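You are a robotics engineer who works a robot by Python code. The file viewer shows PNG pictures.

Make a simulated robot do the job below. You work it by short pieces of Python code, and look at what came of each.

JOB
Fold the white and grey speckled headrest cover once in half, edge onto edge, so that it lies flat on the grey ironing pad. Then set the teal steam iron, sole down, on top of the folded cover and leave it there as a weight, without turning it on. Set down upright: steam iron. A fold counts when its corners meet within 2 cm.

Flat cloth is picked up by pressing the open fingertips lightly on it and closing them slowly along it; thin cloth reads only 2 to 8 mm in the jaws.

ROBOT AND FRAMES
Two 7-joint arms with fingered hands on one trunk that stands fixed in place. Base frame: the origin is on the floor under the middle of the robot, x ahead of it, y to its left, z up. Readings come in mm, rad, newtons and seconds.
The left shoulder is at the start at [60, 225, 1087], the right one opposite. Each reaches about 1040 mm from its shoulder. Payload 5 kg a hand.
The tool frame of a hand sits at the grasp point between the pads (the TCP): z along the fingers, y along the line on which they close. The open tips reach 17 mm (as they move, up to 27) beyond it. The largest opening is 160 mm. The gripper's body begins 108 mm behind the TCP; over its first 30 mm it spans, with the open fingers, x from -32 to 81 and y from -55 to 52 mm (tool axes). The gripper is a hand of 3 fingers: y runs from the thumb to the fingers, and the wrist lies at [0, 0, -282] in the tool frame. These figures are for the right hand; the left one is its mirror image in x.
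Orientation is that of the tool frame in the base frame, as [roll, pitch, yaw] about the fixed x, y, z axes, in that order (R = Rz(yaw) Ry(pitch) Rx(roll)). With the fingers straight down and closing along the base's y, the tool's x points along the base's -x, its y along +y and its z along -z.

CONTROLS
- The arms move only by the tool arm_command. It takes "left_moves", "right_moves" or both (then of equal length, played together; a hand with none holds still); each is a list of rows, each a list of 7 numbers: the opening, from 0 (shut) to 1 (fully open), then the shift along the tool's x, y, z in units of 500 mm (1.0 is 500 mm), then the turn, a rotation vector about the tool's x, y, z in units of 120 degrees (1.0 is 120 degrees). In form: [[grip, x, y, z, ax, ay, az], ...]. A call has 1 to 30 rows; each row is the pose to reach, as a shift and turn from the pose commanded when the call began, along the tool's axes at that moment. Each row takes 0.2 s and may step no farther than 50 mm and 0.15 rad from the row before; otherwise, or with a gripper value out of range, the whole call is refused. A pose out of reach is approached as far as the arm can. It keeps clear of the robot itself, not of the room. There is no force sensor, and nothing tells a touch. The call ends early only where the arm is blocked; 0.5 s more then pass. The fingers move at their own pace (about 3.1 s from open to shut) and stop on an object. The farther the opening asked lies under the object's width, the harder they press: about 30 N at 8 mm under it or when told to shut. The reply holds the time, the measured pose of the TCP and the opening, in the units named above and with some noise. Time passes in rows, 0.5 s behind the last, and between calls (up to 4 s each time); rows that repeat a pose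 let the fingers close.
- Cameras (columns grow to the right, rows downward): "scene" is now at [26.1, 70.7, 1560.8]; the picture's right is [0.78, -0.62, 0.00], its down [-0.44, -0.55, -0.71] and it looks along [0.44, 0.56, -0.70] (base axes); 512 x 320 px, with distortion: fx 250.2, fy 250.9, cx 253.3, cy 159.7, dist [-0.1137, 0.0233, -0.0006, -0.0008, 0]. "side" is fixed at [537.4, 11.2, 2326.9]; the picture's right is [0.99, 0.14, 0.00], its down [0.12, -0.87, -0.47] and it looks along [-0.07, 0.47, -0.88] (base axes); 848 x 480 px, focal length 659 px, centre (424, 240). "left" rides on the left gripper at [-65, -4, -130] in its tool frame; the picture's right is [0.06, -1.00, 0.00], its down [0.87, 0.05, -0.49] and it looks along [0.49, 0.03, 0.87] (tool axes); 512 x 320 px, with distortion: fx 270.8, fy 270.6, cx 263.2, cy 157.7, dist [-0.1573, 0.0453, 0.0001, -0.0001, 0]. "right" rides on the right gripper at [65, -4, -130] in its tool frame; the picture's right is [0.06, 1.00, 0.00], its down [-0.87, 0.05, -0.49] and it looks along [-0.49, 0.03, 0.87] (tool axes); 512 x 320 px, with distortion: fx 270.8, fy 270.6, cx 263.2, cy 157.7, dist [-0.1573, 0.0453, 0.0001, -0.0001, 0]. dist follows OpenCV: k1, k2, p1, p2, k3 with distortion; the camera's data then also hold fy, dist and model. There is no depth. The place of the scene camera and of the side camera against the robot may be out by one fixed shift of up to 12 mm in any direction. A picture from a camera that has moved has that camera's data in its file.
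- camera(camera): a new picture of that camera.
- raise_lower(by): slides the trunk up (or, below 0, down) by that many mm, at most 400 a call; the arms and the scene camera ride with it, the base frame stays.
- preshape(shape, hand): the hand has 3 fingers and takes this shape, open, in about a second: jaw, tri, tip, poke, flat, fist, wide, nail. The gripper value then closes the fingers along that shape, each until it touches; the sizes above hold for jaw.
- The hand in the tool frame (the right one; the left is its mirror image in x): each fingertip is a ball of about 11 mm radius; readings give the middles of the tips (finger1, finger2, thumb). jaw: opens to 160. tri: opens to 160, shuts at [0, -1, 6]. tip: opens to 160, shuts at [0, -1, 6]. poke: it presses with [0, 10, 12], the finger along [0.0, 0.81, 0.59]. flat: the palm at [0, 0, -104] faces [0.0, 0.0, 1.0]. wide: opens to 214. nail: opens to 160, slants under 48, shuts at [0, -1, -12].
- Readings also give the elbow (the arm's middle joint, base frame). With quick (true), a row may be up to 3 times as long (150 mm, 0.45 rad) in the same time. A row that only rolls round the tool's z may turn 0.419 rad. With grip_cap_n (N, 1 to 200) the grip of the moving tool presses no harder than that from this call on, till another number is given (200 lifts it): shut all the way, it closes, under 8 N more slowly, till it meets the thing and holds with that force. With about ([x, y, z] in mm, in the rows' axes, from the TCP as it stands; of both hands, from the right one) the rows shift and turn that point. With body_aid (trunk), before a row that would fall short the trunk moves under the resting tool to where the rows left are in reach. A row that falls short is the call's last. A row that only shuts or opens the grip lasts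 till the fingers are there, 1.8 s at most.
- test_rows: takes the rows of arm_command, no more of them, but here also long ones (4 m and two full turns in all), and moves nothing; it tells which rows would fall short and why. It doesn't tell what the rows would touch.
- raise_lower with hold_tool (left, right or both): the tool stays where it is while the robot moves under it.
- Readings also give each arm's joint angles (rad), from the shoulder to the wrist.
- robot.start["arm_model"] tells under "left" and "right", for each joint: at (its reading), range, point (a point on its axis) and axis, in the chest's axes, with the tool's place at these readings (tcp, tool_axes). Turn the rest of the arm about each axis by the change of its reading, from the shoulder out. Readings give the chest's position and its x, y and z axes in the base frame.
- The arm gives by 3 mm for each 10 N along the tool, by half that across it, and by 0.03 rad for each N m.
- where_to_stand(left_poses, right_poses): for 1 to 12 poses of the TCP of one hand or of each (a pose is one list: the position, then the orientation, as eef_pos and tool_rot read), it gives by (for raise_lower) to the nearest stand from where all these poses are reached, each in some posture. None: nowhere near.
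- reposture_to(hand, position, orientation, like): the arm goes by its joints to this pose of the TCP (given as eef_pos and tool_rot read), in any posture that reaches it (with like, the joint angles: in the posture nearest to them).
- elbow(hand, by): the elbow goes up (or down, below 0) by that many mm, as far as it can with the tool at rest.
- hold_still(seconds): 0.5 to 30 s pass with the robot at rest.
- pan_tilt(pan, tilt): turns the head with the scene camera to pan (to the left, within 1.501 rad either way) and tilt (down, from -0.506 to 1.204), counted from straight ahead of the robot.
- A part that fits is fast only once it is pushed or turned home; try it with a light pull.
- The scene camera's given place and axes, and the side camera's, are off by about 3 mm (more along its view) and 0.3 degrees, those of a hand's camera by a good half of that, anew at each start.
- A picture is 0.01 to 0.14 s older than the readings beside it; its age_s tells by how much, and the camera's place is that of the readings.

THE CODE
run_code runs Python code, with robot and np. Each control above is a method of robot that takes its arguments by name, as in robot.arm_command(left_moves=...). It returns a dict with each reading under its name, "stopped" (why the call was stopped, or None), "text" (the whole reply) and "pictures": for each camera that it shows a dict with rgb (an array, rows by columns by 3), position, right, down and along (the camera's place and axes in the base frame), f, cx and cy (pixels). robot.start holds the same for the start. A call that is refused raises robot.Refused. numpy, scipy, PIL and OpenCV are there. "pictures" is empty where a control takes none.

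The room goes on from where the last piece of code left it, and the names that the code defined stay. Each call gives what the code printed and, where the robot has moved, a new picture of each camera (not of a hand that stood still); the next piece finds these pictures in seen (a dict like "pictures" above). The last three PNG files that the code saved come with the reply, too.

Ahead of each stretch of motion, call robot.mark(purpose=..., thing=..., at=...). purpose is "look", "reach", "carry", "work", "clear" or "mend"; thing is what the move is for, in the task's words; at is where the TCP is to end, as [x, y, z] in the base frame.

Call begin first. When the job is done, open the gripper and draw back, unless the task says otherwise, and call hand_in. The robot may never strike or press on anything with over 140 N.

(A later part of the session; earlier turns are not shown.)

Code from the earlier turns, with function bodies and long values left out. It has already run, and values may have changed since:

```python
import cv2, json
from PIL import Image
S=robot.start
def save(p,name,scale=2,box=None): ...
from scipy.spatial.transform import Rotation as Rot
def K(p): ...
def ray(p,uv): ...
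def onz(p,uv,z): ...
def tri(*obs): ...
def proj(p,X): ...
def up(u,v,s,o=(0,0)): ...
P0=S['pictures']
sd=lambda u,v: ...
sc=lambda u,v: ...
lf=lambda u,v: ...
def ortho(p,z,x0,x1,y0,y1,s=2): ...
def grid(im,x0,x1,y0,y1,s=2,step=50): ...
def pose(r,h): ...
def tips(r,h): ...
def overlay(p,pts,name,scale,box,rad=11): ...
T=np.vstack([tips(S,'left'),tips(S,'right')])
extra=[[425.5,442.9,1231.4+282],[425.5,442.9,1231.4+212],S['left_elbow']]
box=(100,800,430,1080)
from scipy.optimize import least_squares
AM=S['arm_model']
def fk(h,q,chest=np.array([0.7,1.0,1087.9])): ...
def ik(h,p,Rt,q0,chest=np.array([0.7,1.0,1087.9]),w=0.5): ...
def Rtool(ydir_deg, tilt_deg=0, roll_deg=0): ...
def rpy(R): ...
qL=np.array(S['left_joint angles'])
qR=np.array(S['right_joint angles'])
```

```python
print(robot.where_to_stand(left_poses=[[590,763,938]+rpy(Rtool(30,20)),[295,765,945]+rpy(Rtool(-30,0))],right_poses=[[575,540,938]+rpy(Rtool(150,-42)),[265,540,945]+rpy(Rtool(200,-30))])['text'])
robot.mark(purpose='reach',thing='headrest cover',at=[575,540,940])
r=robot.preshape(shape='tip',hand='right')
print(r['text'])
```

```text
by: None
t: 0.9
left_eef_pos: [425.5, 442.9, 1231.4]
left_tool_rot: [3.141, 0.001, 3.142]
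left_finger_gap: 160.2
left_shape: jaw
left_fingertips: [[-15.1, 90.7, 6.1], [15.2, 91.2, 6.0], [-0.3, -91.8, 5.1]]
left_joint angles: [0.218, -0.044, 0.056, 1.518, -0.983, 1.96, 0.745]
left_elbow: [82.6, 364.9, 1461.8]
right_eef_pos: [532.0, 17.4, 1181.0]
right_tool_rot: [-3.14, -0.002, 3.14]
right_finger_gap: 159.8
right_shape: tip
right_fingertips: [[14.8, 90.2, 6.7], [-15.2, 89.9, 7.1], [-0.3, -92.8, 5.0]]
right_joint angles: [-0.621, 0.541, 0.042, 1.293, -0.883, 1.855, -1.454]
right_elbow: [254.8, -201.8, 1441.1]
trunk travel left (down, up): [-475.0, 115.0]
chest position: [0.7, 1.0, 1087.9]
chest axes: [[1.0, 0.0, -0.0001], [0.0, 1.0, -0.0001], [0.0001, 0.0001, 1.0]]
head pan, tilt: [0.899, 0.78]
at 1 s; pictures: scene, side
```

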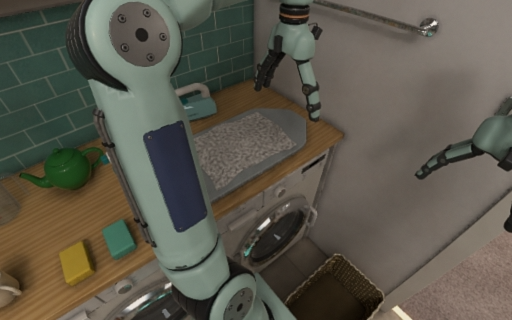

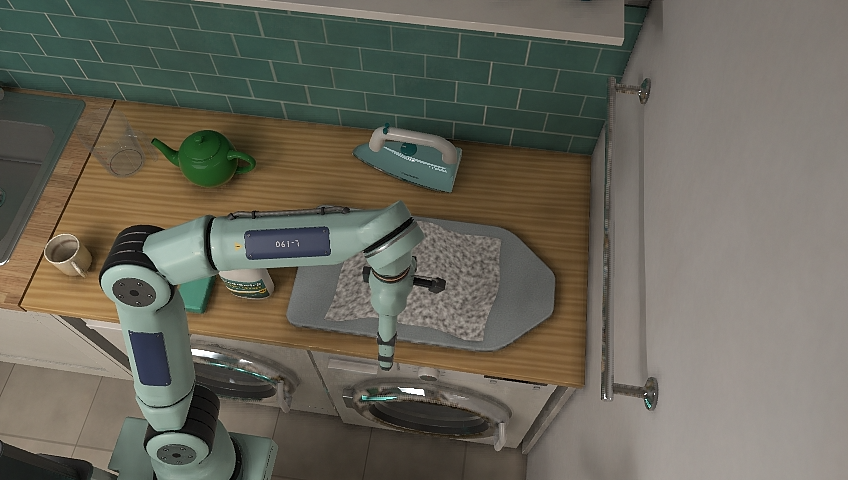

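```python
def ws(h,p,R):
    r=robot.where_to_stand(**{h+'_poses':[list(p)+rpy(R)]})
    return r['text'].split('\n')[0]
for h,p,a in [('left',(590,763,938),(30,20)),('left',(590,763,938),(0,20)),('left',(295,765,945),(-30,0)),
   ('right',(575,540,938),(150,-42)),('right',(575,540,938),(150,-50)),('right',(575,540,938),(150,-60)),('right',(575,540,938),(-30,45)),('right',(575,540,938),(180,-60)),
   ('right',(265,540,945),(200,-30)),('right',(265,540,945),(180,-30)),('right',(265,540,945),(180,-45)),('right',(265,540,945),(225,-45)),('right',(265,540,945),(0,30)),('right',(265,540,945),(0,45)),('right',(400,540,1045),(180,-45))]:
    print(h,p,a,ws(h,p,Rtool(*a)))
```

```text
left (590, 763, 938) (30, 20) by: None
left (590, 763, 938) (0, 20) by: 100.0
left (295, 765, 945) (-30, 0) by: 0.0
right (575, 540, 938) (150, -42) by: None
right (575, 540, 938) (150, -50) by: 0.0
right (575, 540, 938) (150, -60) by: 0.0
right (575, 540, 938) (-30, 45) by: None
right (575, 540, 938) (180, -60) by: None
right (265, 540, 945) (200, -30) by: 100.0
right (265, 540, 945) (180, -30) by: 100.0
right (265, 540, 945) (180, -45) by: 0.0
right (265, 540, 945) (225, -45) by: 0.0
right (265, 540, 945) (0, 30) by: 100.0
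right (265, 540, 945) (0, 45) by: 0.0
right (400, 540, 1045) (180, -45) by: 100.0
at 1 s; pictures: scene, side
```

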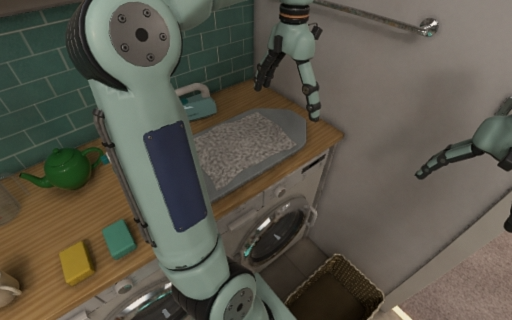

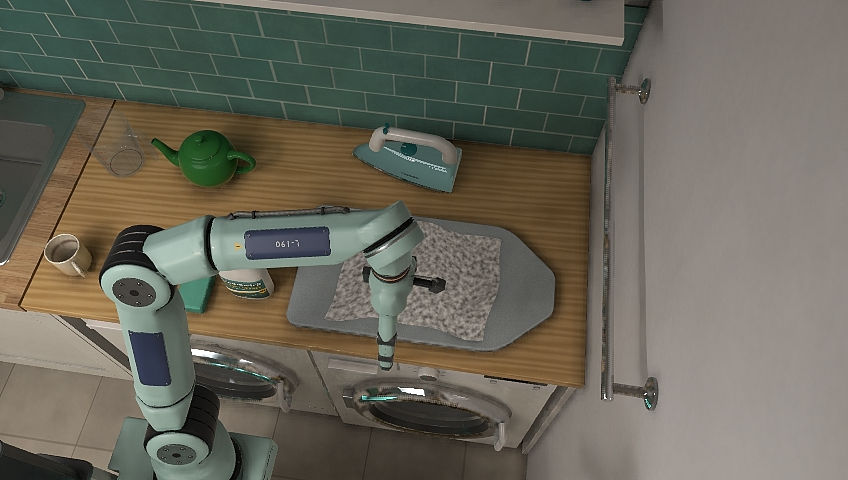

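```python
from scipy.spatial.transform import Slerp
cmd={h:pose(S,h) for h in('left','right')}
cmd['left']=(cmd['left'][0],Rtool(90));cmd['right']=(cmd['right'][0],Rtool(90))
grip={'left':1.0,'right':1.0}
def row(h,g,p,R):
    p0,R0=cmd[h]
    return [float(np.clip(g,0,1))]+(R0.T@(np.array(p,float)-p0)/500).tolist()+(Rot.from_matrix(R0.T@R).as_rotvec()/np.radians(120)).tolist()
def Rlean(yd,lean_dir,lean):
    # vertical hand with tool y at heading yd, then leaned so that the fingers point toward heading lean_dir
    a=np.radians(lean_dir);ax=np.cross([0,0,-1.],[np.cos(a),np.sin(a),0])
    return Rot.from_rotvec(ax*np.radians(lean)).as_matrix()@Rtool(yd)
def test(L=None,Rr=None):
    kw={}
    if L: kw['left_moves']=[row('left',.3,p,R) for p,R in L]
    if Rr: kw['right_moves']=[row('right',.3,p,R) for p,R in Rr]
    r=robot.test_rows(**kw)
    return r['text'].split('\nt:')[0]
L=[((350,650,1150),Rtool(20)),((305,755,1040),Rtool(-45)),((305,755,945),Rtool(-45)),((360,755,1060),Rtool(-25)),((450,755,1090),Rlean(0,45,3)),((540,755,1040),Rlean(25,45,10)),((592,758,950),Rlean(45,45,12))]
Rr=[((420,300,1150),Rtool(65,15)),((270,550,1040),Rtool(40,25)),((270,550,945),Rtool(40,20)),((335,550,1060),Rlean(20,100,35)),((425,545,1090),Rlean(0,80,48)),((520,545,1040),Rlean(-25,65,52)),((575,540,950),Rlean(-35,60,50))]
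print(test(L,Rr))
```

```text
right hand would fall short: row 2, 3 (row 2: the arm is stretched; short by 46.0 mm and 0.07 rad; another posture of the arm reaches the last pose; with body_aid the robot looks for a place from which the rows are in reach)
left fingertips at the last pose, as now bent (base frame): [[666.0, 811.0, 963.0], [645.0, 832.0, 963.0], [529.0, 695.0, 926.0]]
right fingertips at the last pose, as now bent (base frame): [[658.0, 503.0, 952.0], [646.0, 488.0, 929.0], [500.0, 594.0, 954.0]]
at 1 s; pictures: scene, side
```

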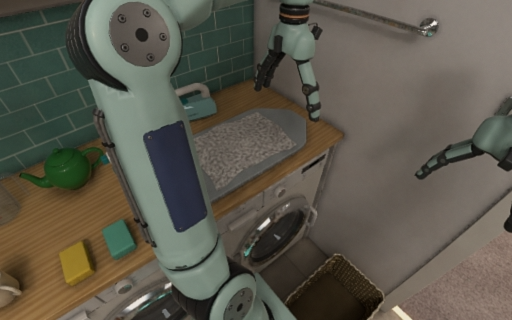

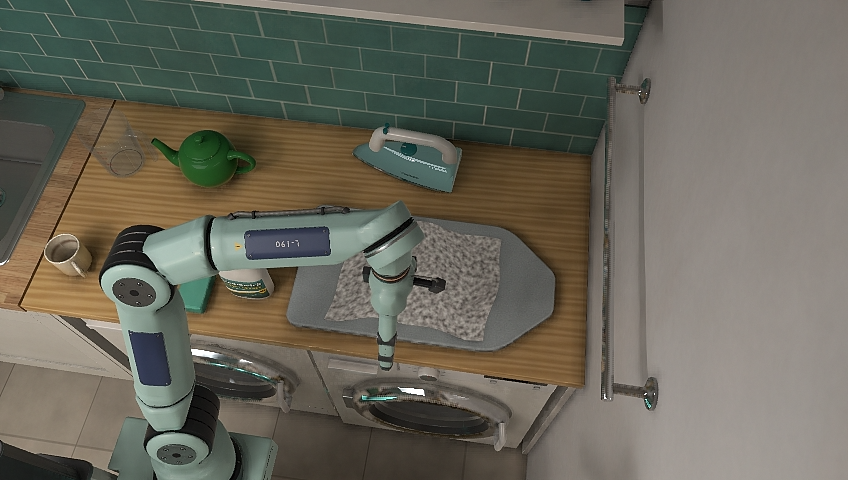

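```python
def wd(h,p,R,up_=0):
    sh=np.array([60.6,225.7 if h=='left' else -223.9,1088+up_]);return np.linalg.norm(np.array(p)-282*R[:,2]-sh)
for dz in (0,110):
  for yd,tl in [(0,10),(0,14),(0,18),(20,15),(20,20),(30,15),(30,20),(30,25),(45,25),(45,30),(45,35)]:
    p=np.array([272,545,945-dz]);R=Rtool(yd,tl)
    t=test(None,[((420,300,1100-dz),Rtool(65,15)),(p,R)])
    print(dz,yd,tl,round(wd('right',p,R)),t.split('\n')[0][:130])
```

```text
0 0 10 762 right hand would fall short: row 2 (row 2: the arm would meet the other arm; short by 254.0 mm and 0.89 rad; the last pose is in r
0 0 14 743 right hand would fall short: row 2 (row 2: the arm would meet the other arm; short by 252.0 mm and 0.89 rad; another posture of th
0 0 18 725 right hand would fall short: row 2 (row 2: the arm would meet the other arm; short by 248.0 mm and 0.873 rad; another posture of t
0 20 15 750 right hand would fall short: row 2 (row 2: the arm would meet the other arm; short by 254.0 mm and 0.611 rad; another posture of t
0 20 20 731 right hand would fall short: row 2 (row 2: the arm would meet the other arm; short by 250.0 mm and 0.593 rad; another posture of t
0 30 15 759 right hand would fall short: row 2 (row 2: the arm would meet the other arm; short by 256.0 mm and 0.471 rad; another posture of t
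0 30 20 743 right hand would fall short: row 2 (row 2: the arm would meet the other arm; short by 251.0 mm and 0.471 rad; another posture of t
0 30 25 727 right hand would fall short: row 2 (row 2: the arm would meet the other arm; short by 247.0 mm and 0.489 rad; another posture of t
0 45 25 754 right hand would fall short: row 2 (row 2: the arm would meet the other arm; short by 250.0 mm and 0.297 rad; another posture of t
0 45 30 745 right hand would fall short: row 2 (row 2: the arm would meet the other arm; short by 247.0 mm and 0.332 rad; another posture of t
0 45 35 736 right hand would fall short: row 2 (row 2: the arm would meet the other arm; short by 243.0 mm and 0.367 rad; another posture of t
110 0 10 751 right hand would fall short: row 2 (row 2: the arm would meet the other arm; short by 275.0 mm and 0.96 rad; another posture of th
110 0 14 732 right hand would fall short: row 2 (row 2: the arm would meet the other arm; short by 272.0 mm and 0.942 rad; another posture of t
110 0 18 714 right hand would fall short: row 2 (row 2: the arm would meet the other arm; short by 266.0 mm and 0.925 rad; another posture of t
110 20 15 739 right hand would fall short: row 2 (row 2: the arm would meet the other arm; short by 273.0 mm and 0.646 rad; another posture of t
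110 20 20 721 right hand would fall short: row 2 (row 2: the arm would meet the other arm; short by 267.0 mm and 0.646 rad; another posture of t
110 30 15 748 right hand would fall short: row 2 (row 2: the arm would meet the other arm; short by 273.0 mm and 0.506 rad; another posture of t
110 30 20 733 right hand would fall short: row 2 (row 2: the arm would meet the other arm; short by 268.0 mm and 0.506 rad; another posture of t
110 30 25 719 right hand would fall short: row 2 (row 2: the arm would meet the other arm; short by 261.0 mm and 0.506 rad; another posture of t
110 45 25 746 right hand would fall short: row 2 (row 2: the arm would meet the other arm; short by 264.0 mm and 0.314 rad; another posture of t
110 45 30 738 right hand would fall short: row 2 (row 2: the arm would meet the other arm; short by 255.0 mm and 0.349 rad; another posture of t
110 45 35 731 right hand would fall short: row 2 (row 2: the arm would meet the other arm; short by 241.0 mm and 0.367 rad; another posture of t
at 1 s; pictures: scene, side
```

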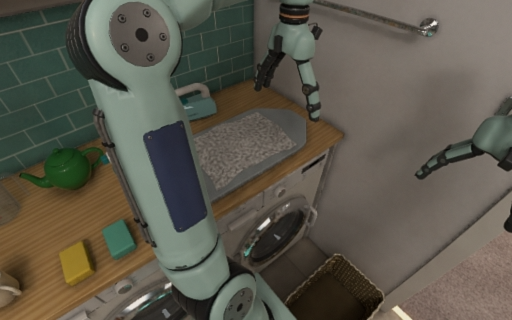

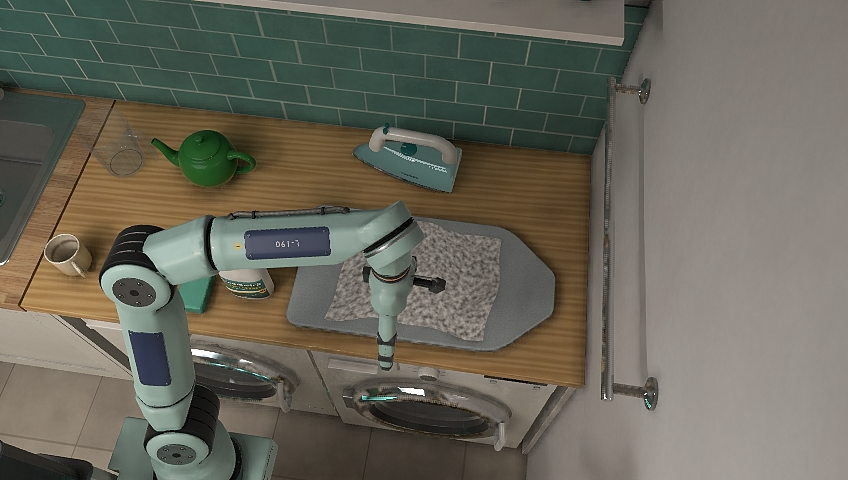

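```python
for dz in (0,110):
  for yd,tl in [(0,10),(0,14),(0,18),(20,15),(20,20),(30,15),(30,20),(30,25),(45,25),(45,30),(45,35)]:
    p=np.array([272,545,945-dz]);R=Rtool(yd,tl)
    t=test([((350,650,1150-dz),Rtool(20)),((305,755,945-dz),Rtool(-45))],[((420,300,1100-dz),Rtool(65,15)),(p,R)])
    print(dz,yd,tl,round(wd('right',p,R)),t.split('\n')[0][:130])
```

```text
0 0 10 762 right hand would fall short: row 2 (row 2: the arm is stretched; short by 5.0 mm and 0.017 rad; the last pose is in reach with the
0 0 14 743 every row is in reach
0 0 18 725 every row is in reach
0 20 15 750 every row is in reach
0 20 20 731 every row is in reach
0 30 15 759 every row is in reach
0 30 20 743 every row is in reach
0 30 25 727 every row is in reach
0 45 25 754 every row is in reach
0 45 30 745 every row is in reach
0 45 35 736 every row is in reach
110 0 10 751 every row is in reach
110 0 14 732 every row is in reach
110 0 18 714 every row is in reach
110 20 15 739 every row is in reach
110 20 20 721 every row is in reach
110 30 15 748 every row is in reach
110 30 20 733 every row is in reach
110 30 25 719 every row is in reach
110 45 25 746 every row is in reach
110 45 30 738 every row is in reach
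110 45 35 731 every row is in reach
at 1 s; pictures: scene, side
```

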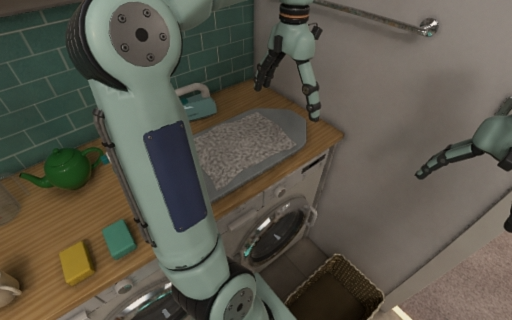

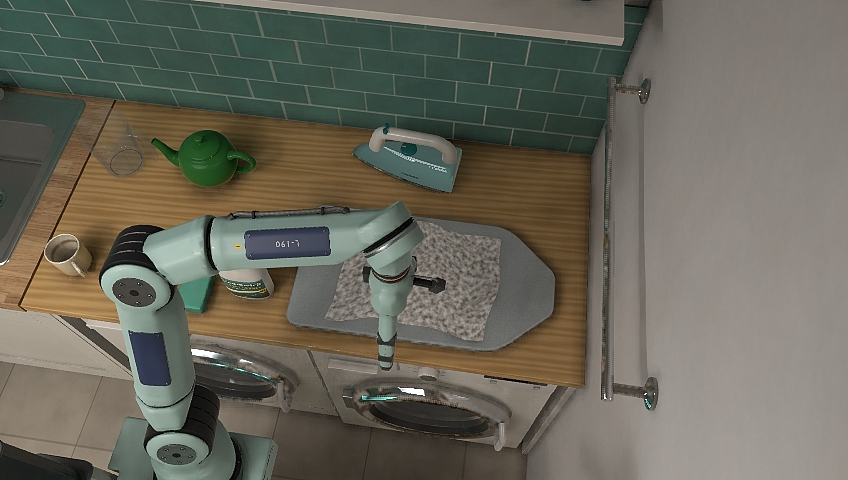

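```python
from scipy.interpolate import CubicSpline, PchipInterpolator
from scipy.spatial.transform import RotationSpline
def ease(n,a=0.2):
    t=(np.arange(n)+.5)/n
    v=np.minimum(1,np.minimum(t,1-t)/a) if a>0 else np.ones(n)
    s=np.cumsum(v);return s/s[-1]
def path(h,wps,n,g=None,a=0.2,ts=None,ss=None):
    P=[cmd[h][0]]+[np.array(p,float) for p,_ in wps];Rs=[cmd[h][1]]+[R for _,R in wps]
    if ts is None:
        d=[max(np.linalg.norm(P[i+1]-P[i])/50,Rot.from_matrix(Rs[i].T@Rs[i+1]).magnitude()/.15,1e-3) for i in range(len(P)-1)]
        ts=np.r_[0,np.cumsum(d)]/np.sum(d)
    s=np.clip(ease(n,a) if ss is None else ss,0,1)
    if len(P)==2:
        pp=P[0]+s[:,None]*(P[1]-P[0]);rr=Slerp([0,1],Rot.from_matrix(Rs))(s).as_matrix()
    else:
        pp=CubicSpline(ts,np.array(P),bc_type='natural')(s);rr=RotationSpline(ts,Rot.from_matrix(Rs))(s).as_matrix()
    gs=np.full(n,grip[h] if g is None else g) if (g is None or np.isscalar(g)) else g
    return [(gs[i],pp[i],rr[i]) for i in range(n)]
def steps(h,tr):
    P=[cmd[h][0]]+[t[1] for t in tr];Rs=[cmd[h][1]]+[t[2] for t in tr]
    return round(max(np.linalg.norm(P[i+1]-P[i]) for i in range(len(tr))),1),round(max(Rot.from_matrix(Rs[i].T@Rs[i+1]).magnitude() for i in range(len(tr))),3)
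def kwrows(L,Rr):
    kw={}
    if L: kw['left_moves']=[row('left',*t) for t in L]
    if Rr: kw['right_moves']=[row('right',*t) for t in Rr]
    return kw
def dry(L=None,Rr=None):
    if L: print('L steps',steps('left',L))
    if Rr: print('R steps',steps('right',Rr))
    print(robot.test_rows(**kwrows(L,Rr))['text'].split('\nt:')[0])
LOG=[]
def go(L=None,Rr=None,**k):
    global last
    r=robot.arm_command(**kwrows(L,Rr),**k)
    for h,tr in(('left',L),('right',Rr)):
        if tr:
            cmd[h]=(np.array(tr[-1][1],float),tr[-1][2]);grip[h]=float(tr[-1][0])
            p,R=pose(r,h)
            print(h,'pos',p,'err',p-cmd[h][0],'rot err deg',np.degrees(Rot.from_matrix(R@cmd[h][1].T).as_rotvec()),'gap',r[h+'_finger_gap'])
            print('   tips tool',r[h+'_fingertips'],'\n   tips base',tips(r,h).round(1).tolist(),'elbow',r[h+'_elbow'],'q',r[h+'_joint angles'])
    print('stopped',r['stopped'],'t',r['t'],'chest',r['chest position'])
    if r['stopped']: print(r['text'])
    last=r;LOG.append(r)
    return r
print('spray top',tri(sc(315,478),lf(590,945)),'base',onz(*lf(635,660),920))
print('shelf/wall',onz(*sc(5,52),1300),[ (lambda o,v:o+v*(1060-o[1])/v[1])(*ray(*sc(u,w))) for u,w in((5,52),(200,20))])
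o,v=ray(P0['side'],(500,37));print([ (o+v*(z-o[2])/v[2]).round() for z in(1400,1450,1500,1550,1600)])
L=path('left',[((305,755,1030),Rtool(-45))],22,g=0.28)
Rr=path('right',[((430,300,1110),Rtool(62,16)),((277,535,1005),Rtool(35,24,-5))],22,g=0.28,a=0.3)
print(Rtool(35,24,-5)[:,2],wd('right',(277,535,1005),Rtool(35,24,-5)),wd('right',(277,535,1005),Rtool(35,24,5)))
dry(L,Rr)
```

```text
spray top (array([  10.3,  609.4, 1121.4]), [31.5, 31.5]) base [ 93.73 577.01 920.  ]
shelf/wall [-159.84 1818.02 1300.  ] [array([ -79.17, 1060.  , 1413.14]), array([  88.54, 1060.  , 1407.72])]
[array([ 549.,  958., 1400.]), array([ 548.,  907., 1450.]), array([ 548.,  856., 1500.]), array([ 547.,  805., 1550.]), array([ 546.,  754., 1600.])]
[-0.16  0.38 -0.91] 723.0208400891254 763.5313462078876
L steps (np.float64(22.1), 0.134)
R steps (np.float64(39.5), 0.073)
every row is in reach
left fingertips at the last pose, as now bent (base frame): [[358.0, 680.0, 1024.0], [379.0, 701.0, 1024.0], [239.0, 820.0, 1025.0]]
right fingertips at the last pose, as now bent (base frame): [[343.0, 598.0, 1013.0], [359.0, 576.0, 1000.0], [199.0, 487.0, 994.0]]
at 1 s; pictures: scene, side
```

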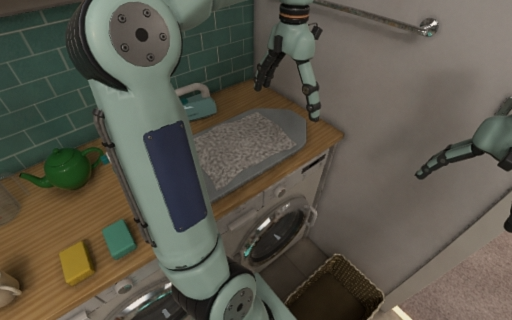

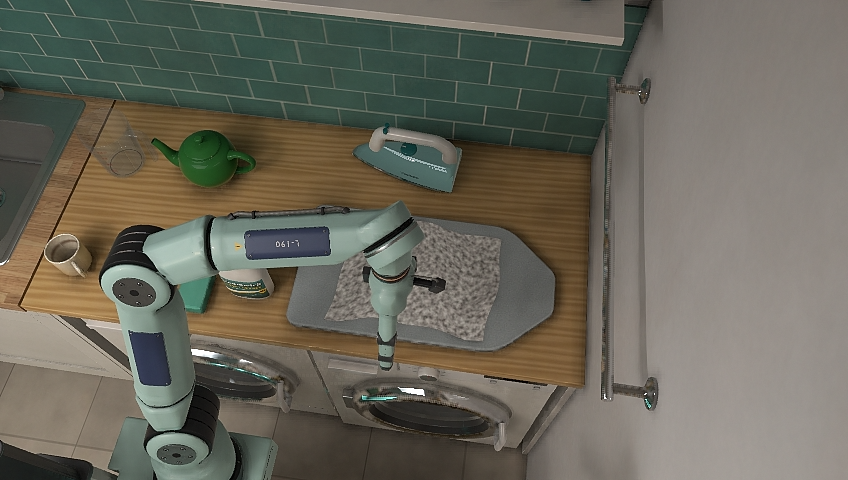

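```python
robot.mark(purpose='reach',thing='headrest cover',at=[305,755,1030])
r=go(L,Rr)
```

```text
left pos [ 304.1  755.4 1028.6] err [-0.9  0.4 -1.4] rot err deg [-0.1  -0.19  0.26] gap 45.0
   tips tool [[-14.6, 32.7, 5.6], [14.7, 32.9, 6.4], [0.0, -34.6, 5.4]] 
   tips base [[317.1, 722.0, 1023.1], [337.8, 742.7, 1022.3], [279.5, 779.7, 1023.1]] elbow [146.6, 451.7, 1409.7] q [0.768, 0.251, -0.361, 1.41, -0.468, 1.401, -2.269]
right pos [ 277.8  535.9 1006.2] err [0.8 0.9 1.2] rot err deg [ 0.06  0.02 -0.1 ] gap 45.3
   tips tool [[15.0, 33.2, 6.3], [-15.4, 33.5, 6.5], [-0.2, -34.5, 4.8]] 
   tips base [[296.8, 567.5, 1009.2], [312.9, 545.0, 996.7], [248.2, 518.9, 999.0]] elbow [211.2, 90.6, 1287.3] q [-1.168, 1.276, 0.084, 0.81, -0.253, 1.267, 0.232]
stopped None t 5.8 chest [0.7, 1.0, 1087.9]
at 6 s; pictures: scene, right, left, side
```

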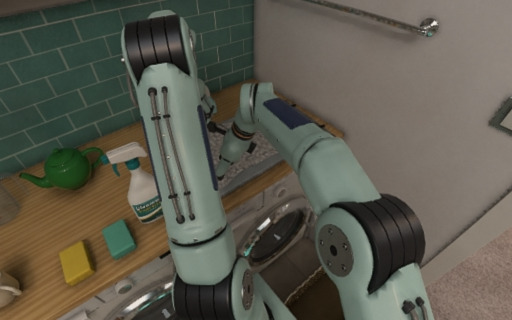

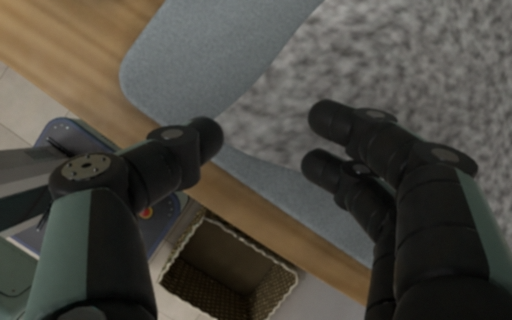

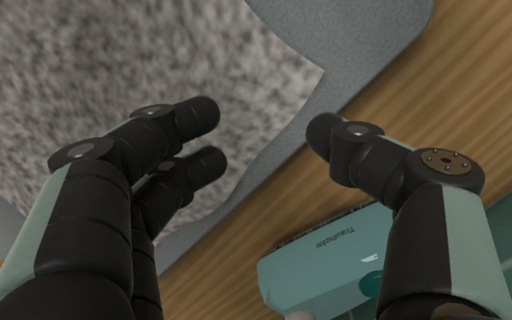

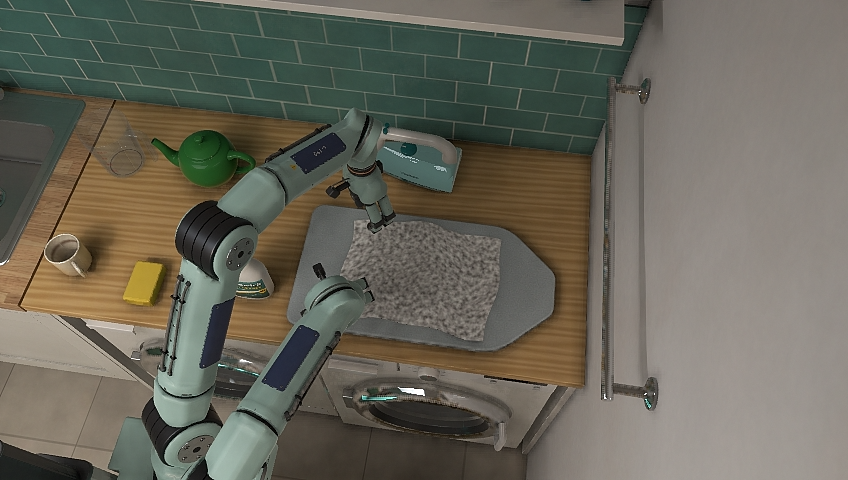

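```python
P1={k:v for k,v in seen.items()}
box=(150,550,430,880)
Image.fromarray(grid(ortho(P1['left'],930,*box,s=2.5),*box,s=2.5)).save('a.png')
Image.fromarray(grid(ortho(P1['right'],930,*box,s=2.5),*box,s=2.5)).save('b.png')
box=(130,770,470,840)
Image.fromarray(grid(ortho(P1['side'],930,*box,s=2),*box,s=2)).save('c.png')
def gray(im): 
    g=cv2.cvtColor(im,cv2.COLOR_RGB2GRAY).astype(np.float32);return cv2.GaussianBlur(g,(0,0),1.5)-cv2.GaussianBlur(g,(0,0),12)
def match(pa,pb,c,z=930,h=20,m=18):
    s=2
    a=gray(ortho(pa,z,c[0]-h-m,c[0]+h+m,c[1]-h-m,c[1]+h+m,s))[m*s:-m*s,m*s:-m*s]
    b=gray(ortho(pb,z,c[0]-h-m,c[0]+h+m,c[1]-h-m,c[1]+h+m,s))
    R=cv2.matchTemplate(b,a,cv2.TM_CCOEFF_NORMED);_,mx,_,(u,v)=cv2.minMaxLoc(R)
    du=dv=0
    if 0<u<R.shape[1]-1 and 0<v<R.shape[0]-1:
        du=.5*(R[v,u-1]-R[v,u+1])/(R[v,u-1]-2*R[v,u]+R[v,u+1]);dv=.5*(R[v-1,u]-R[v+1,u])/(R[v-1,u]-2*R[v,u]+R[v+1,u])
    d=np.array([(u+du)/s-m,-((v+dv)/s-m)])
    ua=proj(pa,[c[0],c[1],z])[0];ub=proj(pb,[c[0]+d[0],c[1]+d[1],z])[0]
    return mx,d,ua,ub
for na,pa,nb,pb,cs in [('L0',P0['left'],'L1',P1['left'],[(290,660),(330,660),(380,640),(300,620),(420,620),(360,680)]),
                       ('L0',P0['left'],'R1',P1['right'],[(280,570),(290,620),(330,620),(330,660),(380,640),(290,660)]),
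                       ('L1',P1['left'],'R1',P1['right'],[(290,660),(330,660),(380,640),(300,700),(340,700),(380,670)]),
                       ('L0',P0['left'],'side',P1['side'],[(330,660),(420,600),(480,600),(420,760),(480,740)])]:
    for c in cs:
        mx,d,ua,ub=match(pa,pb,c)
        print(na,nb,c,round(mx,2),d,tri((pa,ua),(pb,ub)))
```

```text
L0 L1 (290, 660) 0.27 [-5.75 -4.94] (array([287.1, 657.6, 930.5]), [3.8, 3.8])
L0 L1 (330, 660) 0.86 [-3.7 -2.8] (array([328.2, 658.6, 929.6]), [2.3, 2.3])
L0 L1 (380, 640) 0.99 [-4.06 -3.39] (array([378.1, 638.2, 929.7]), [2.6, 2.6])
L0 L1 (300, 620) 0.32 [15.15  0.57] (array([308.5, 620.1, 938.8]), [5.9, 5.9])
L0 L1 (420, 620) 0.97 [-3.55 -3.86] (array([418.3, 617.9, 930.3]), [2.6, 2.6])
L0 L1 (360, 680) 0.8 [-4.13 -3.59] (array([358.1, 678.2, 929.5]), [2.7, 2.7])
L0 R1 (280, 570) 0.95 [-1.85 -0.84] (array([278.5, 570.3, 927.2]), [0.6, 0.6])
L0 R1 (290, 620) 0.95 [-1.61 -0.15] (array([288.7, 621. , 927.3]), [0.1, 0.1])
L0 R1 (330, 620) 0.56 [-1.78  0.67] (array([329. , 621.4, 927.4]), [0.3, 0.3])
L0 R1 (330, 660) 0.99 [-1.59  0.12] (array([329.1, 661.3, 927.7]), [0.1, 0.1])
L0 R1 (380, 640) 0.57 [-1.32  0.23] (array([379.5, 640.9, 928.4]), [0.1, 0.1])
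L0 R1 (290, 660) 0.79 [-1.53 -0.2 ] (array([288.8, 661.3, 927.4]), [0.0, 0.0])
L1 R1 (290, 660) 0.26 [4.92 6.01] (array([291.4, 661.5, 937. ]), [2.4, 2.4])
L1 R1 (330, 660) 0.98 [2.63 3.45] (array([330. , 660.8, 934. ]), [1.3, 1.3])
L1 R1 (380, 640) 0.75 [2.7  3.95] (array([378.8, 641.3, 934.6]), [1.2, 1.2])
L1 R1 (300, 700) 0.51 [2.63 3.34] (array([300.6, 700.2, 933.8]), [1.3, 1.3])
L1 R1 (340, 700) 0.54 [2.75 4.19] (array([339.7, 700.2, 934.6]), [1.3, 1.3])
L1 R1 (380, 670) 0.62 [3.26 4.05] (array([379.2, 670.7, 934.5]), [1.4, 1.4])
L0 side (330, 660) 0.97 [-6.07 -1.49] (array([320.1, 672.1, 903.5]), [1.4, 1.4])
L0 side (420, 600) 0.98 [-5.77 -2.06] (array([408.5, 625.7, 862.2]), [0.6, 0.6])
L0 side (480, 600) 0.97 [-5.56 -2.22] (array([477.3, 597.9, 932.3]), [3.0, 3.0])
L0 side (420, 760) 0.98 [-5.48 -1.67] (array([417. , 760.4, 927.9]), [2.9, 2.9])
L0 side (480, 740) 0.98 [-5.38 -1.9 ] (array([477.9, 728.5, 947.3]), [2.5, 2.5])
at 6 s; pictures: a.png, b.png, c.png
```

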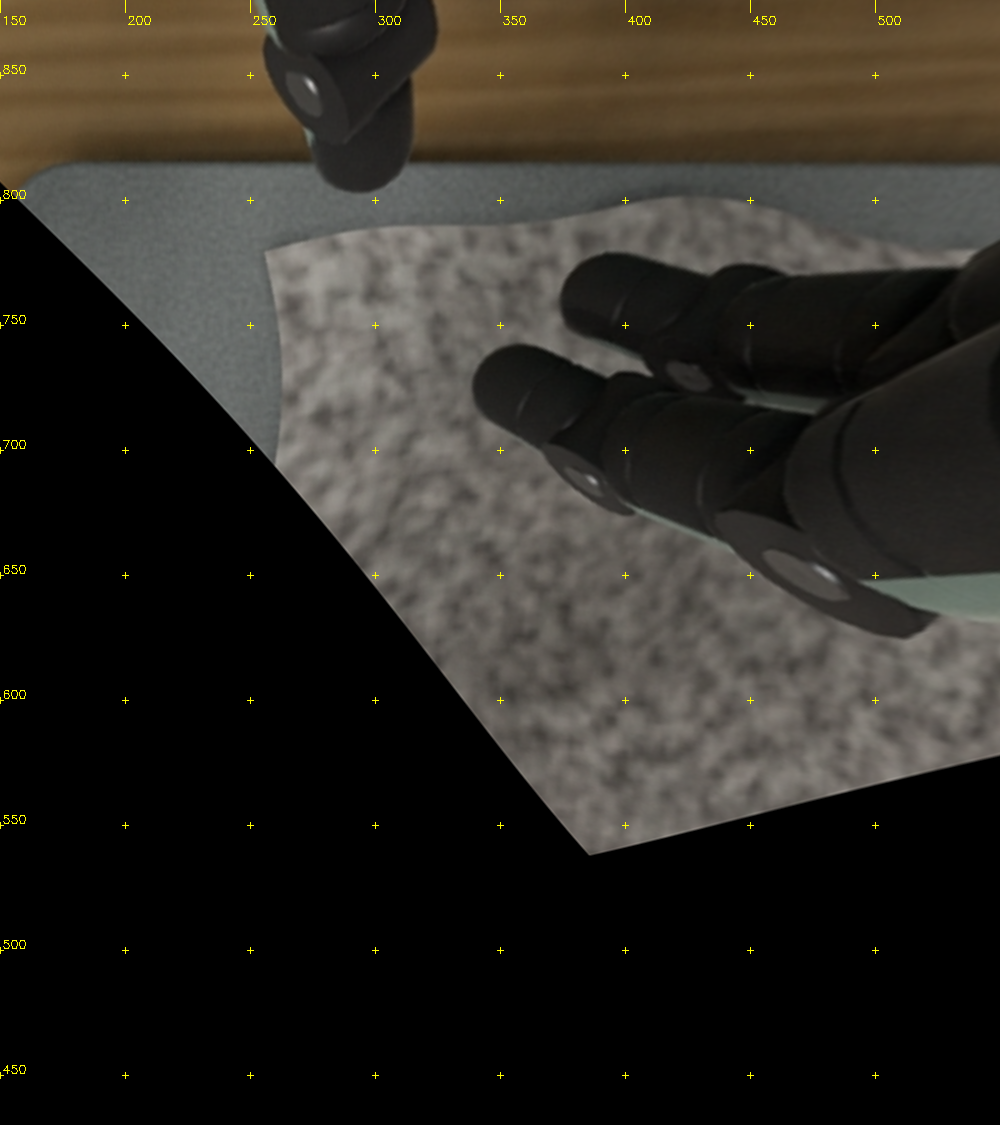

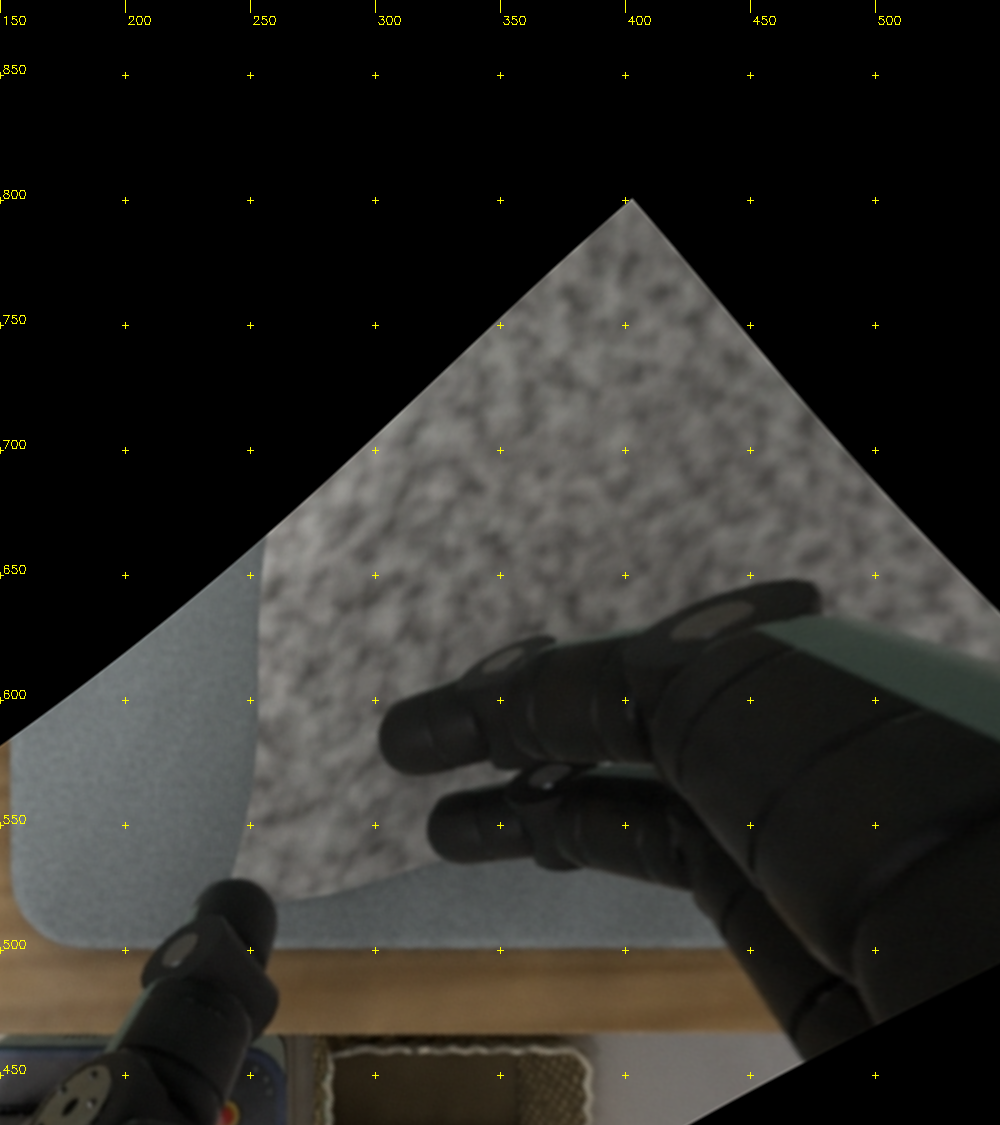

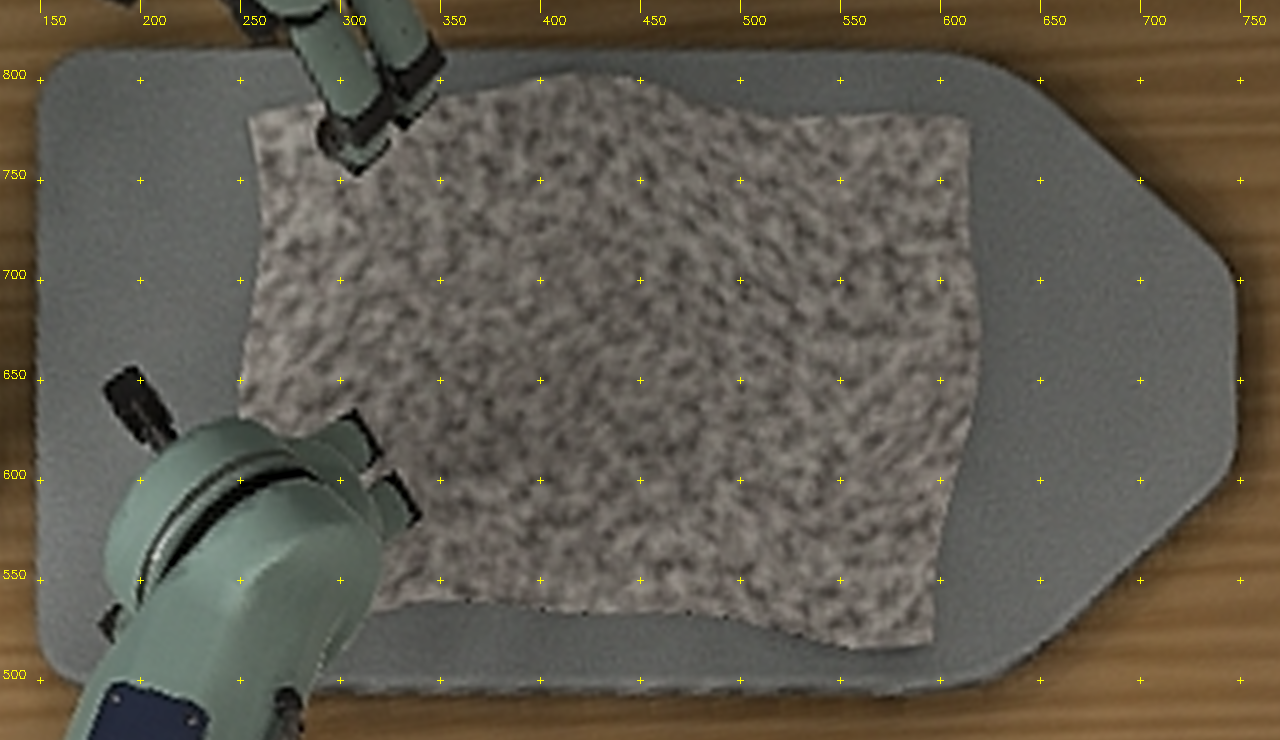

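```python
cA=np.array([241.,521.]);cD=np.array([256.5,780.]);cB=np.array([600.,520.]);cC=np.array([618.,782.])
def pinchpose(h,corner,yd,tilt,gap,zc,s0=11,g0=40,gmin=8):
    # the two fingers stay put on the cloth, the thumb slides in from the corner; zc: height of the lowest ball centres
    d=np.array([np.cos(np.radians(yd)),np.sin(np.radians(yd))])
    def tp(g): return np.array([0,-12-g/2,5.]),np.array([-15.,11+g/2,6.]),np.array([0,11+g/2,6.])
    th,fl,fm=tp(max(gap,gmin))
    from scipy.optimize import brentq
    ro=brentq(lambda a:(Rtool(yd,tilt,a)@(th-fl))[2],-30,30)
    R=Rtool(yd,tilt,ro);th,fl,fm=tp(gap)
    xy=corner+d*(s0+23+g0)-(R@fm)[:2]
    return np.r_[xy,zc-(R@fl)[2]],R,ro
for tl in (13,15,17):
  for g in (40,20,0):
    p,R,ro=pinchpose('right',cA,36,tl,g,941);print(tl,g,p,round(ro,1),round(wd('right',p,R)))
pl,Rl,_=pinchpose('left',cD,-35,0,40,941+9)
pr,Rr_,_=pinchpose('right',cA,36,16,40,941+9)
print(pl,pr,wd('right',pr,Rr_))
L=path('left',[(pl,Rl)],6,g=0.25,a=.35);Rr=path('right',[(pr,Rr_)],6,g=0.25,a=.35)
dry(L,Rr)
```

```text
13 40 [276.01 545.38 948.07] -4.1 757
13 20 [283.97 551.16 948.07] -6.0 757
13 0 [291.94 556.8  948.62] -8.3 756
15 40 [276.02 545.32 948.28] -4.6 749
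15 20 [283.96 551.09 948.27] -6.7 749
15 0 [291.93 556.68 948.89] -9.3 746
17 40 [276.01 545.27 948.47] -5.1 741
17 20 [283.95 551.04 948.47] -7.5 740
17 0 [291.92 556.57 949.14] -10.4 736
[291.65 755.39 955.51] [276.01 545.29 957.38] 746.7167952155434
L steps (np.float64(19.4), 0.045)
R steps (np.float64(12.5), 0.036)
every row is in reach
left fingertips at the last pose, as now bent (base frame): [[310.0, 724.0, 950.0], [327.0, 749.0, 950.0], [262.0, 775.0, 950.0]]
right fingertips at the last pose, as now bent (base frame): [[294.0, 578.0, 959.0], [311.0, 554.0, 951.0], [247.0, 528.0, 950.0]]
at 6 s; pictures: scene, side
```

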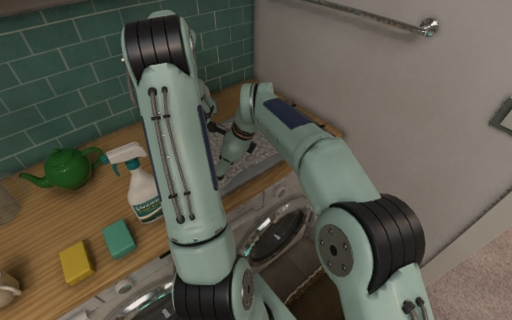

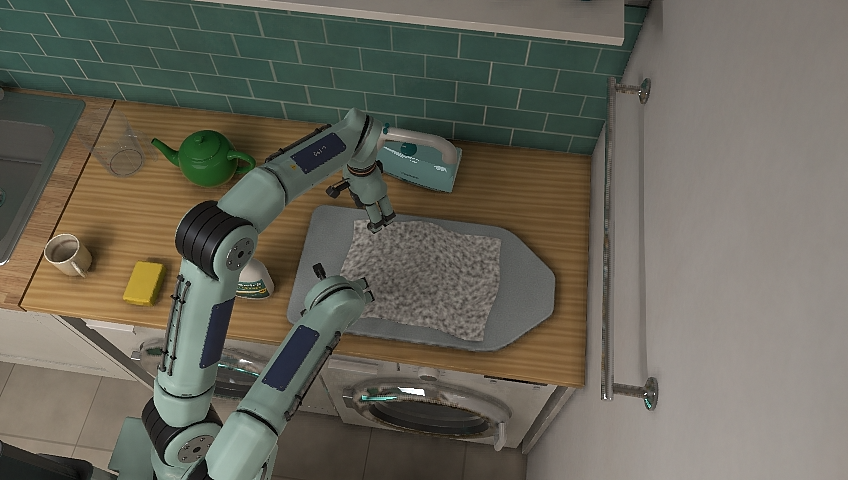

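```python
robot.mark(purpose='reach',thing='headrest cover',at=pl.round().tolist())
r=go(L,Rr)
```

```text
left pos [288.5 754.8 954.5] err [-3.15 -0.59 -1.01] rot err deg [-0.    0.09 -0.23] gap 40.8
   tips tool [[-14.9, 29.8, 5.5], [15.0, 30.0, 6.0], [-0.2, -32.0, 5.8]] 
   tips base [[304.3, 725.4, 949.5], [321.7, 749.7, 948.9], [262.3, 773.0, 948.2]] elbow [158.7, 465.3, 1394.4] q [0.81, 0.304, -0.382, 1.541, -0.337, 1.175, -2.087]
right pos [275.7 546.8 958.1] err [-0.31  1.51  0.72] rot err deg [-0.03 -0.18 -0.1 ] gap 41.4
   tips tool [[14.3, 29.1, 6.0], [-14.8, 30.6, 5.8], [-0.1, -32.5, 4.6]] 
   tips base [[291.0, 576.0, 958.7], [308.6, 554.2, 951.0], [248.7, 529.6, 951.0]] elbow [190.7, 133.5, 1223.2] q [-1.239, 1.466, 0.005, 0.527, -0.368, 1.482, 0.188]
stopped None t 7.5 chest [0.5, 1.3, 1087.9]
at 7 s; pictures: scene, right, left, side
```

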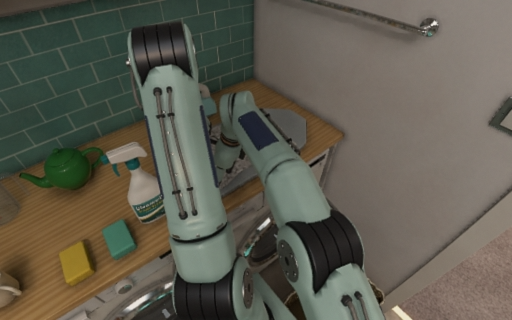

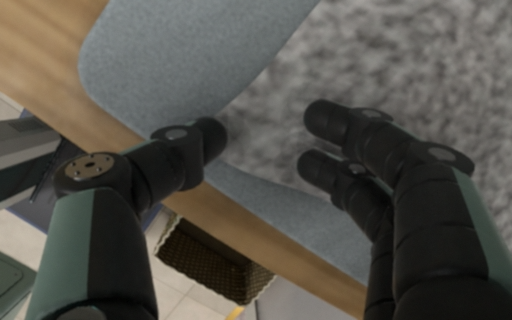

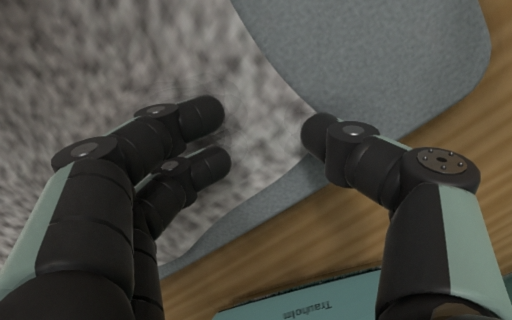

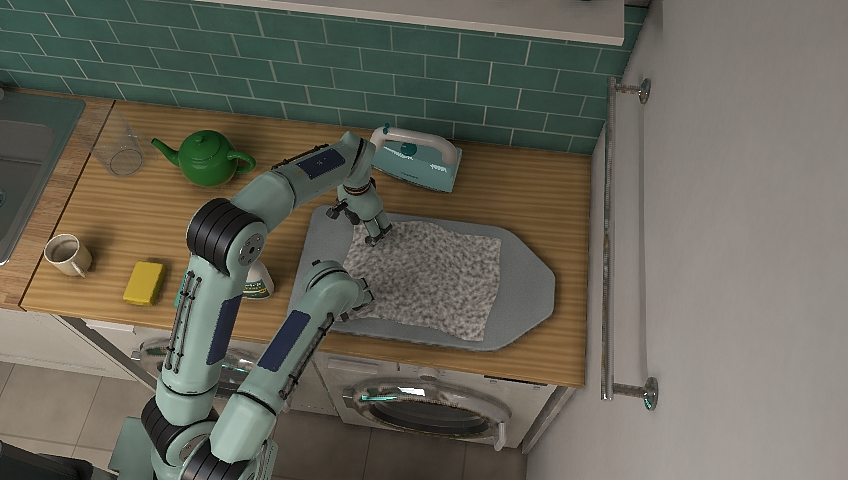

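```python
P2={k:v for k,v in seen.items()}
views={'L0':P0['left'],'L1':P1['left'],'L2':P2['left'],'R1':P1['right'],'R2':P2['right']}
def valid(p,c,h=16):
    pts=np.array([[c[0]+a,c[1]+b,930] for a in(-h,h) for b in(-h,h)])
    if ((pts-p['position'])@p['along']).min()<50: return False
    uv=proj(p,pts);return (uv[:,0]>2).all() and (uv[:,0]<509).all() and (uv[:,1]>2).all() and (uv[:,1]<317).all()
M=[]
names=list(views)
for i in range(5):
  for j in range(i+1,5):
    n=0
    for x in range(280,520,18):
      for y in range(555,775,18):
        if valid(views[names[i]],(x,y)) and valid(views[names[j]],(x,y)):
            mx,d,ua,ub=match(views[names[i]],views[names[j]],(x,y),h=14,m=9)
            if mx>.93 and abs(d).max()<8: M.append((names[i],names[j],ua,ub));n+=1
    print(names[i],names[j],n)
def adj(p,dt,dr):
    C=np.stack([p['right'],p['down'],p['along']],1);q=dict(p)
    q['position']=p['position']+C@dt;C2=C@Rot.from_rotvec(dr).as_matrix()
    q['right'],q['down'],q['along']=C2.T;return q
def nrm(p,uv):
    return cv2.undistortPointsIter(np.array(uv,float).reshape(1,1,2),K(p),np.array(p['dist'],float),None,None,(3,100,1e-9)).ravel()
MM=[(a,b,nrm(views[a],ua),nrm(views[b],ub)) for a,b,ua,ub in M]
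def hit(q,n,z):
    v=n[0]*q['right']+n[1]*q['down']+q['along'];return (q['position']+v*(z-q['position'][2])/v[2])[:2]
def res(x):
    z=x[0];c={'L':x[1:7],'R':x[7:13]};e=x[13:].reshape(5,6)
    V={n:adj(views[n],c[n[0]][:3]+e[i,:3],(c[n[0]][3:]+e[i,3:])/1000) for i,n in enumerate(names)}
    r=[(hit(V[a],na,z)-hit(V[b],nb,z))/.5 for a,b,na,nb in MM]
    return np.r_[np.concatenate(r),x[1:13]/np.tile([1.3,1.3,1.3,2.5,2.5,2.5],2),(e/[.5,.5,.5,1.5,1.5,1.5]).ravel()]
x0=np.zeros(43);x0[0]=930
sol=least_squares(res,x0,loss='soft_l1')
cov=np.linalg.inv(sol.jac.T@sol.jac)
print('z',sol.x[0],'+-',cov[0,0]**.5,'L',sol.x[1:7],'R',sol.x[7:13],'rms',np.std(sol.fun[:2*len(MM)])*.5);print(sol.x[13:].reshape(5,6))
CAL={'left':sol.x[1:7],'right':sol.x[7:13]}
def cal(p,h): return adj(p,CAL[h][:3],CAL[h][3:]/1000)
def mark_tips(im,T,box,s):
    for t in T: cv2.drawMarker(im,(int((t[0]-box[0])*s),int((box[3]-t[1])*s)),(255,0,0),cv2.MARKER_TILTED_CROSS,12,2)
    return im
b=(200,400,680,830);Image.fromarray(mark_tips(grid(ortho(cal(P1['left'],'left'),sol.x[0],*b,s=5),*b,s=5,step=20),tips(last,'left'),b,5)).save('a.png')
b=(200,400,480,630);Image.fromarray(mark_tips(grid(ortho(cal(P1['right'],'right'),sol.x[0],*b,s=5),*b,s=5,step=20),tips(last,'right'),b,5)).save('b.png')
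```

```text
L0 L1 38
L0 L2 11
L0 R1 42
L0 R2 15
L1 L2 14
L1 R1 10
L1 R2 8
L2 R1 9
L2 R2 7
R1 R2 14
z 931.7700320659576 +- 1.6251766946855937 L [-0.71  2.19  1.21 -0.21  2.53 -0.89] R [ 0.25 -1.21 -0.65 -2.04 -1.23 -0.14] rms 0.12708883068730814
[[ 0.11  0.14  0.   -0.18 -0.44  0.24]
 [-0.03  0.17 -0.18 -0.08  1.12 -0.42]
 [-0.18 -0.13  0.37  0.18  0.16 -0.14]
 [ 0.11  0.13  0.56 -1.27 -1.38  0.44]
 [-0.07 -0.31 -1.15  0.41  0.68 -0.49]]
at 7 s; pictures: a.png, b.png
```

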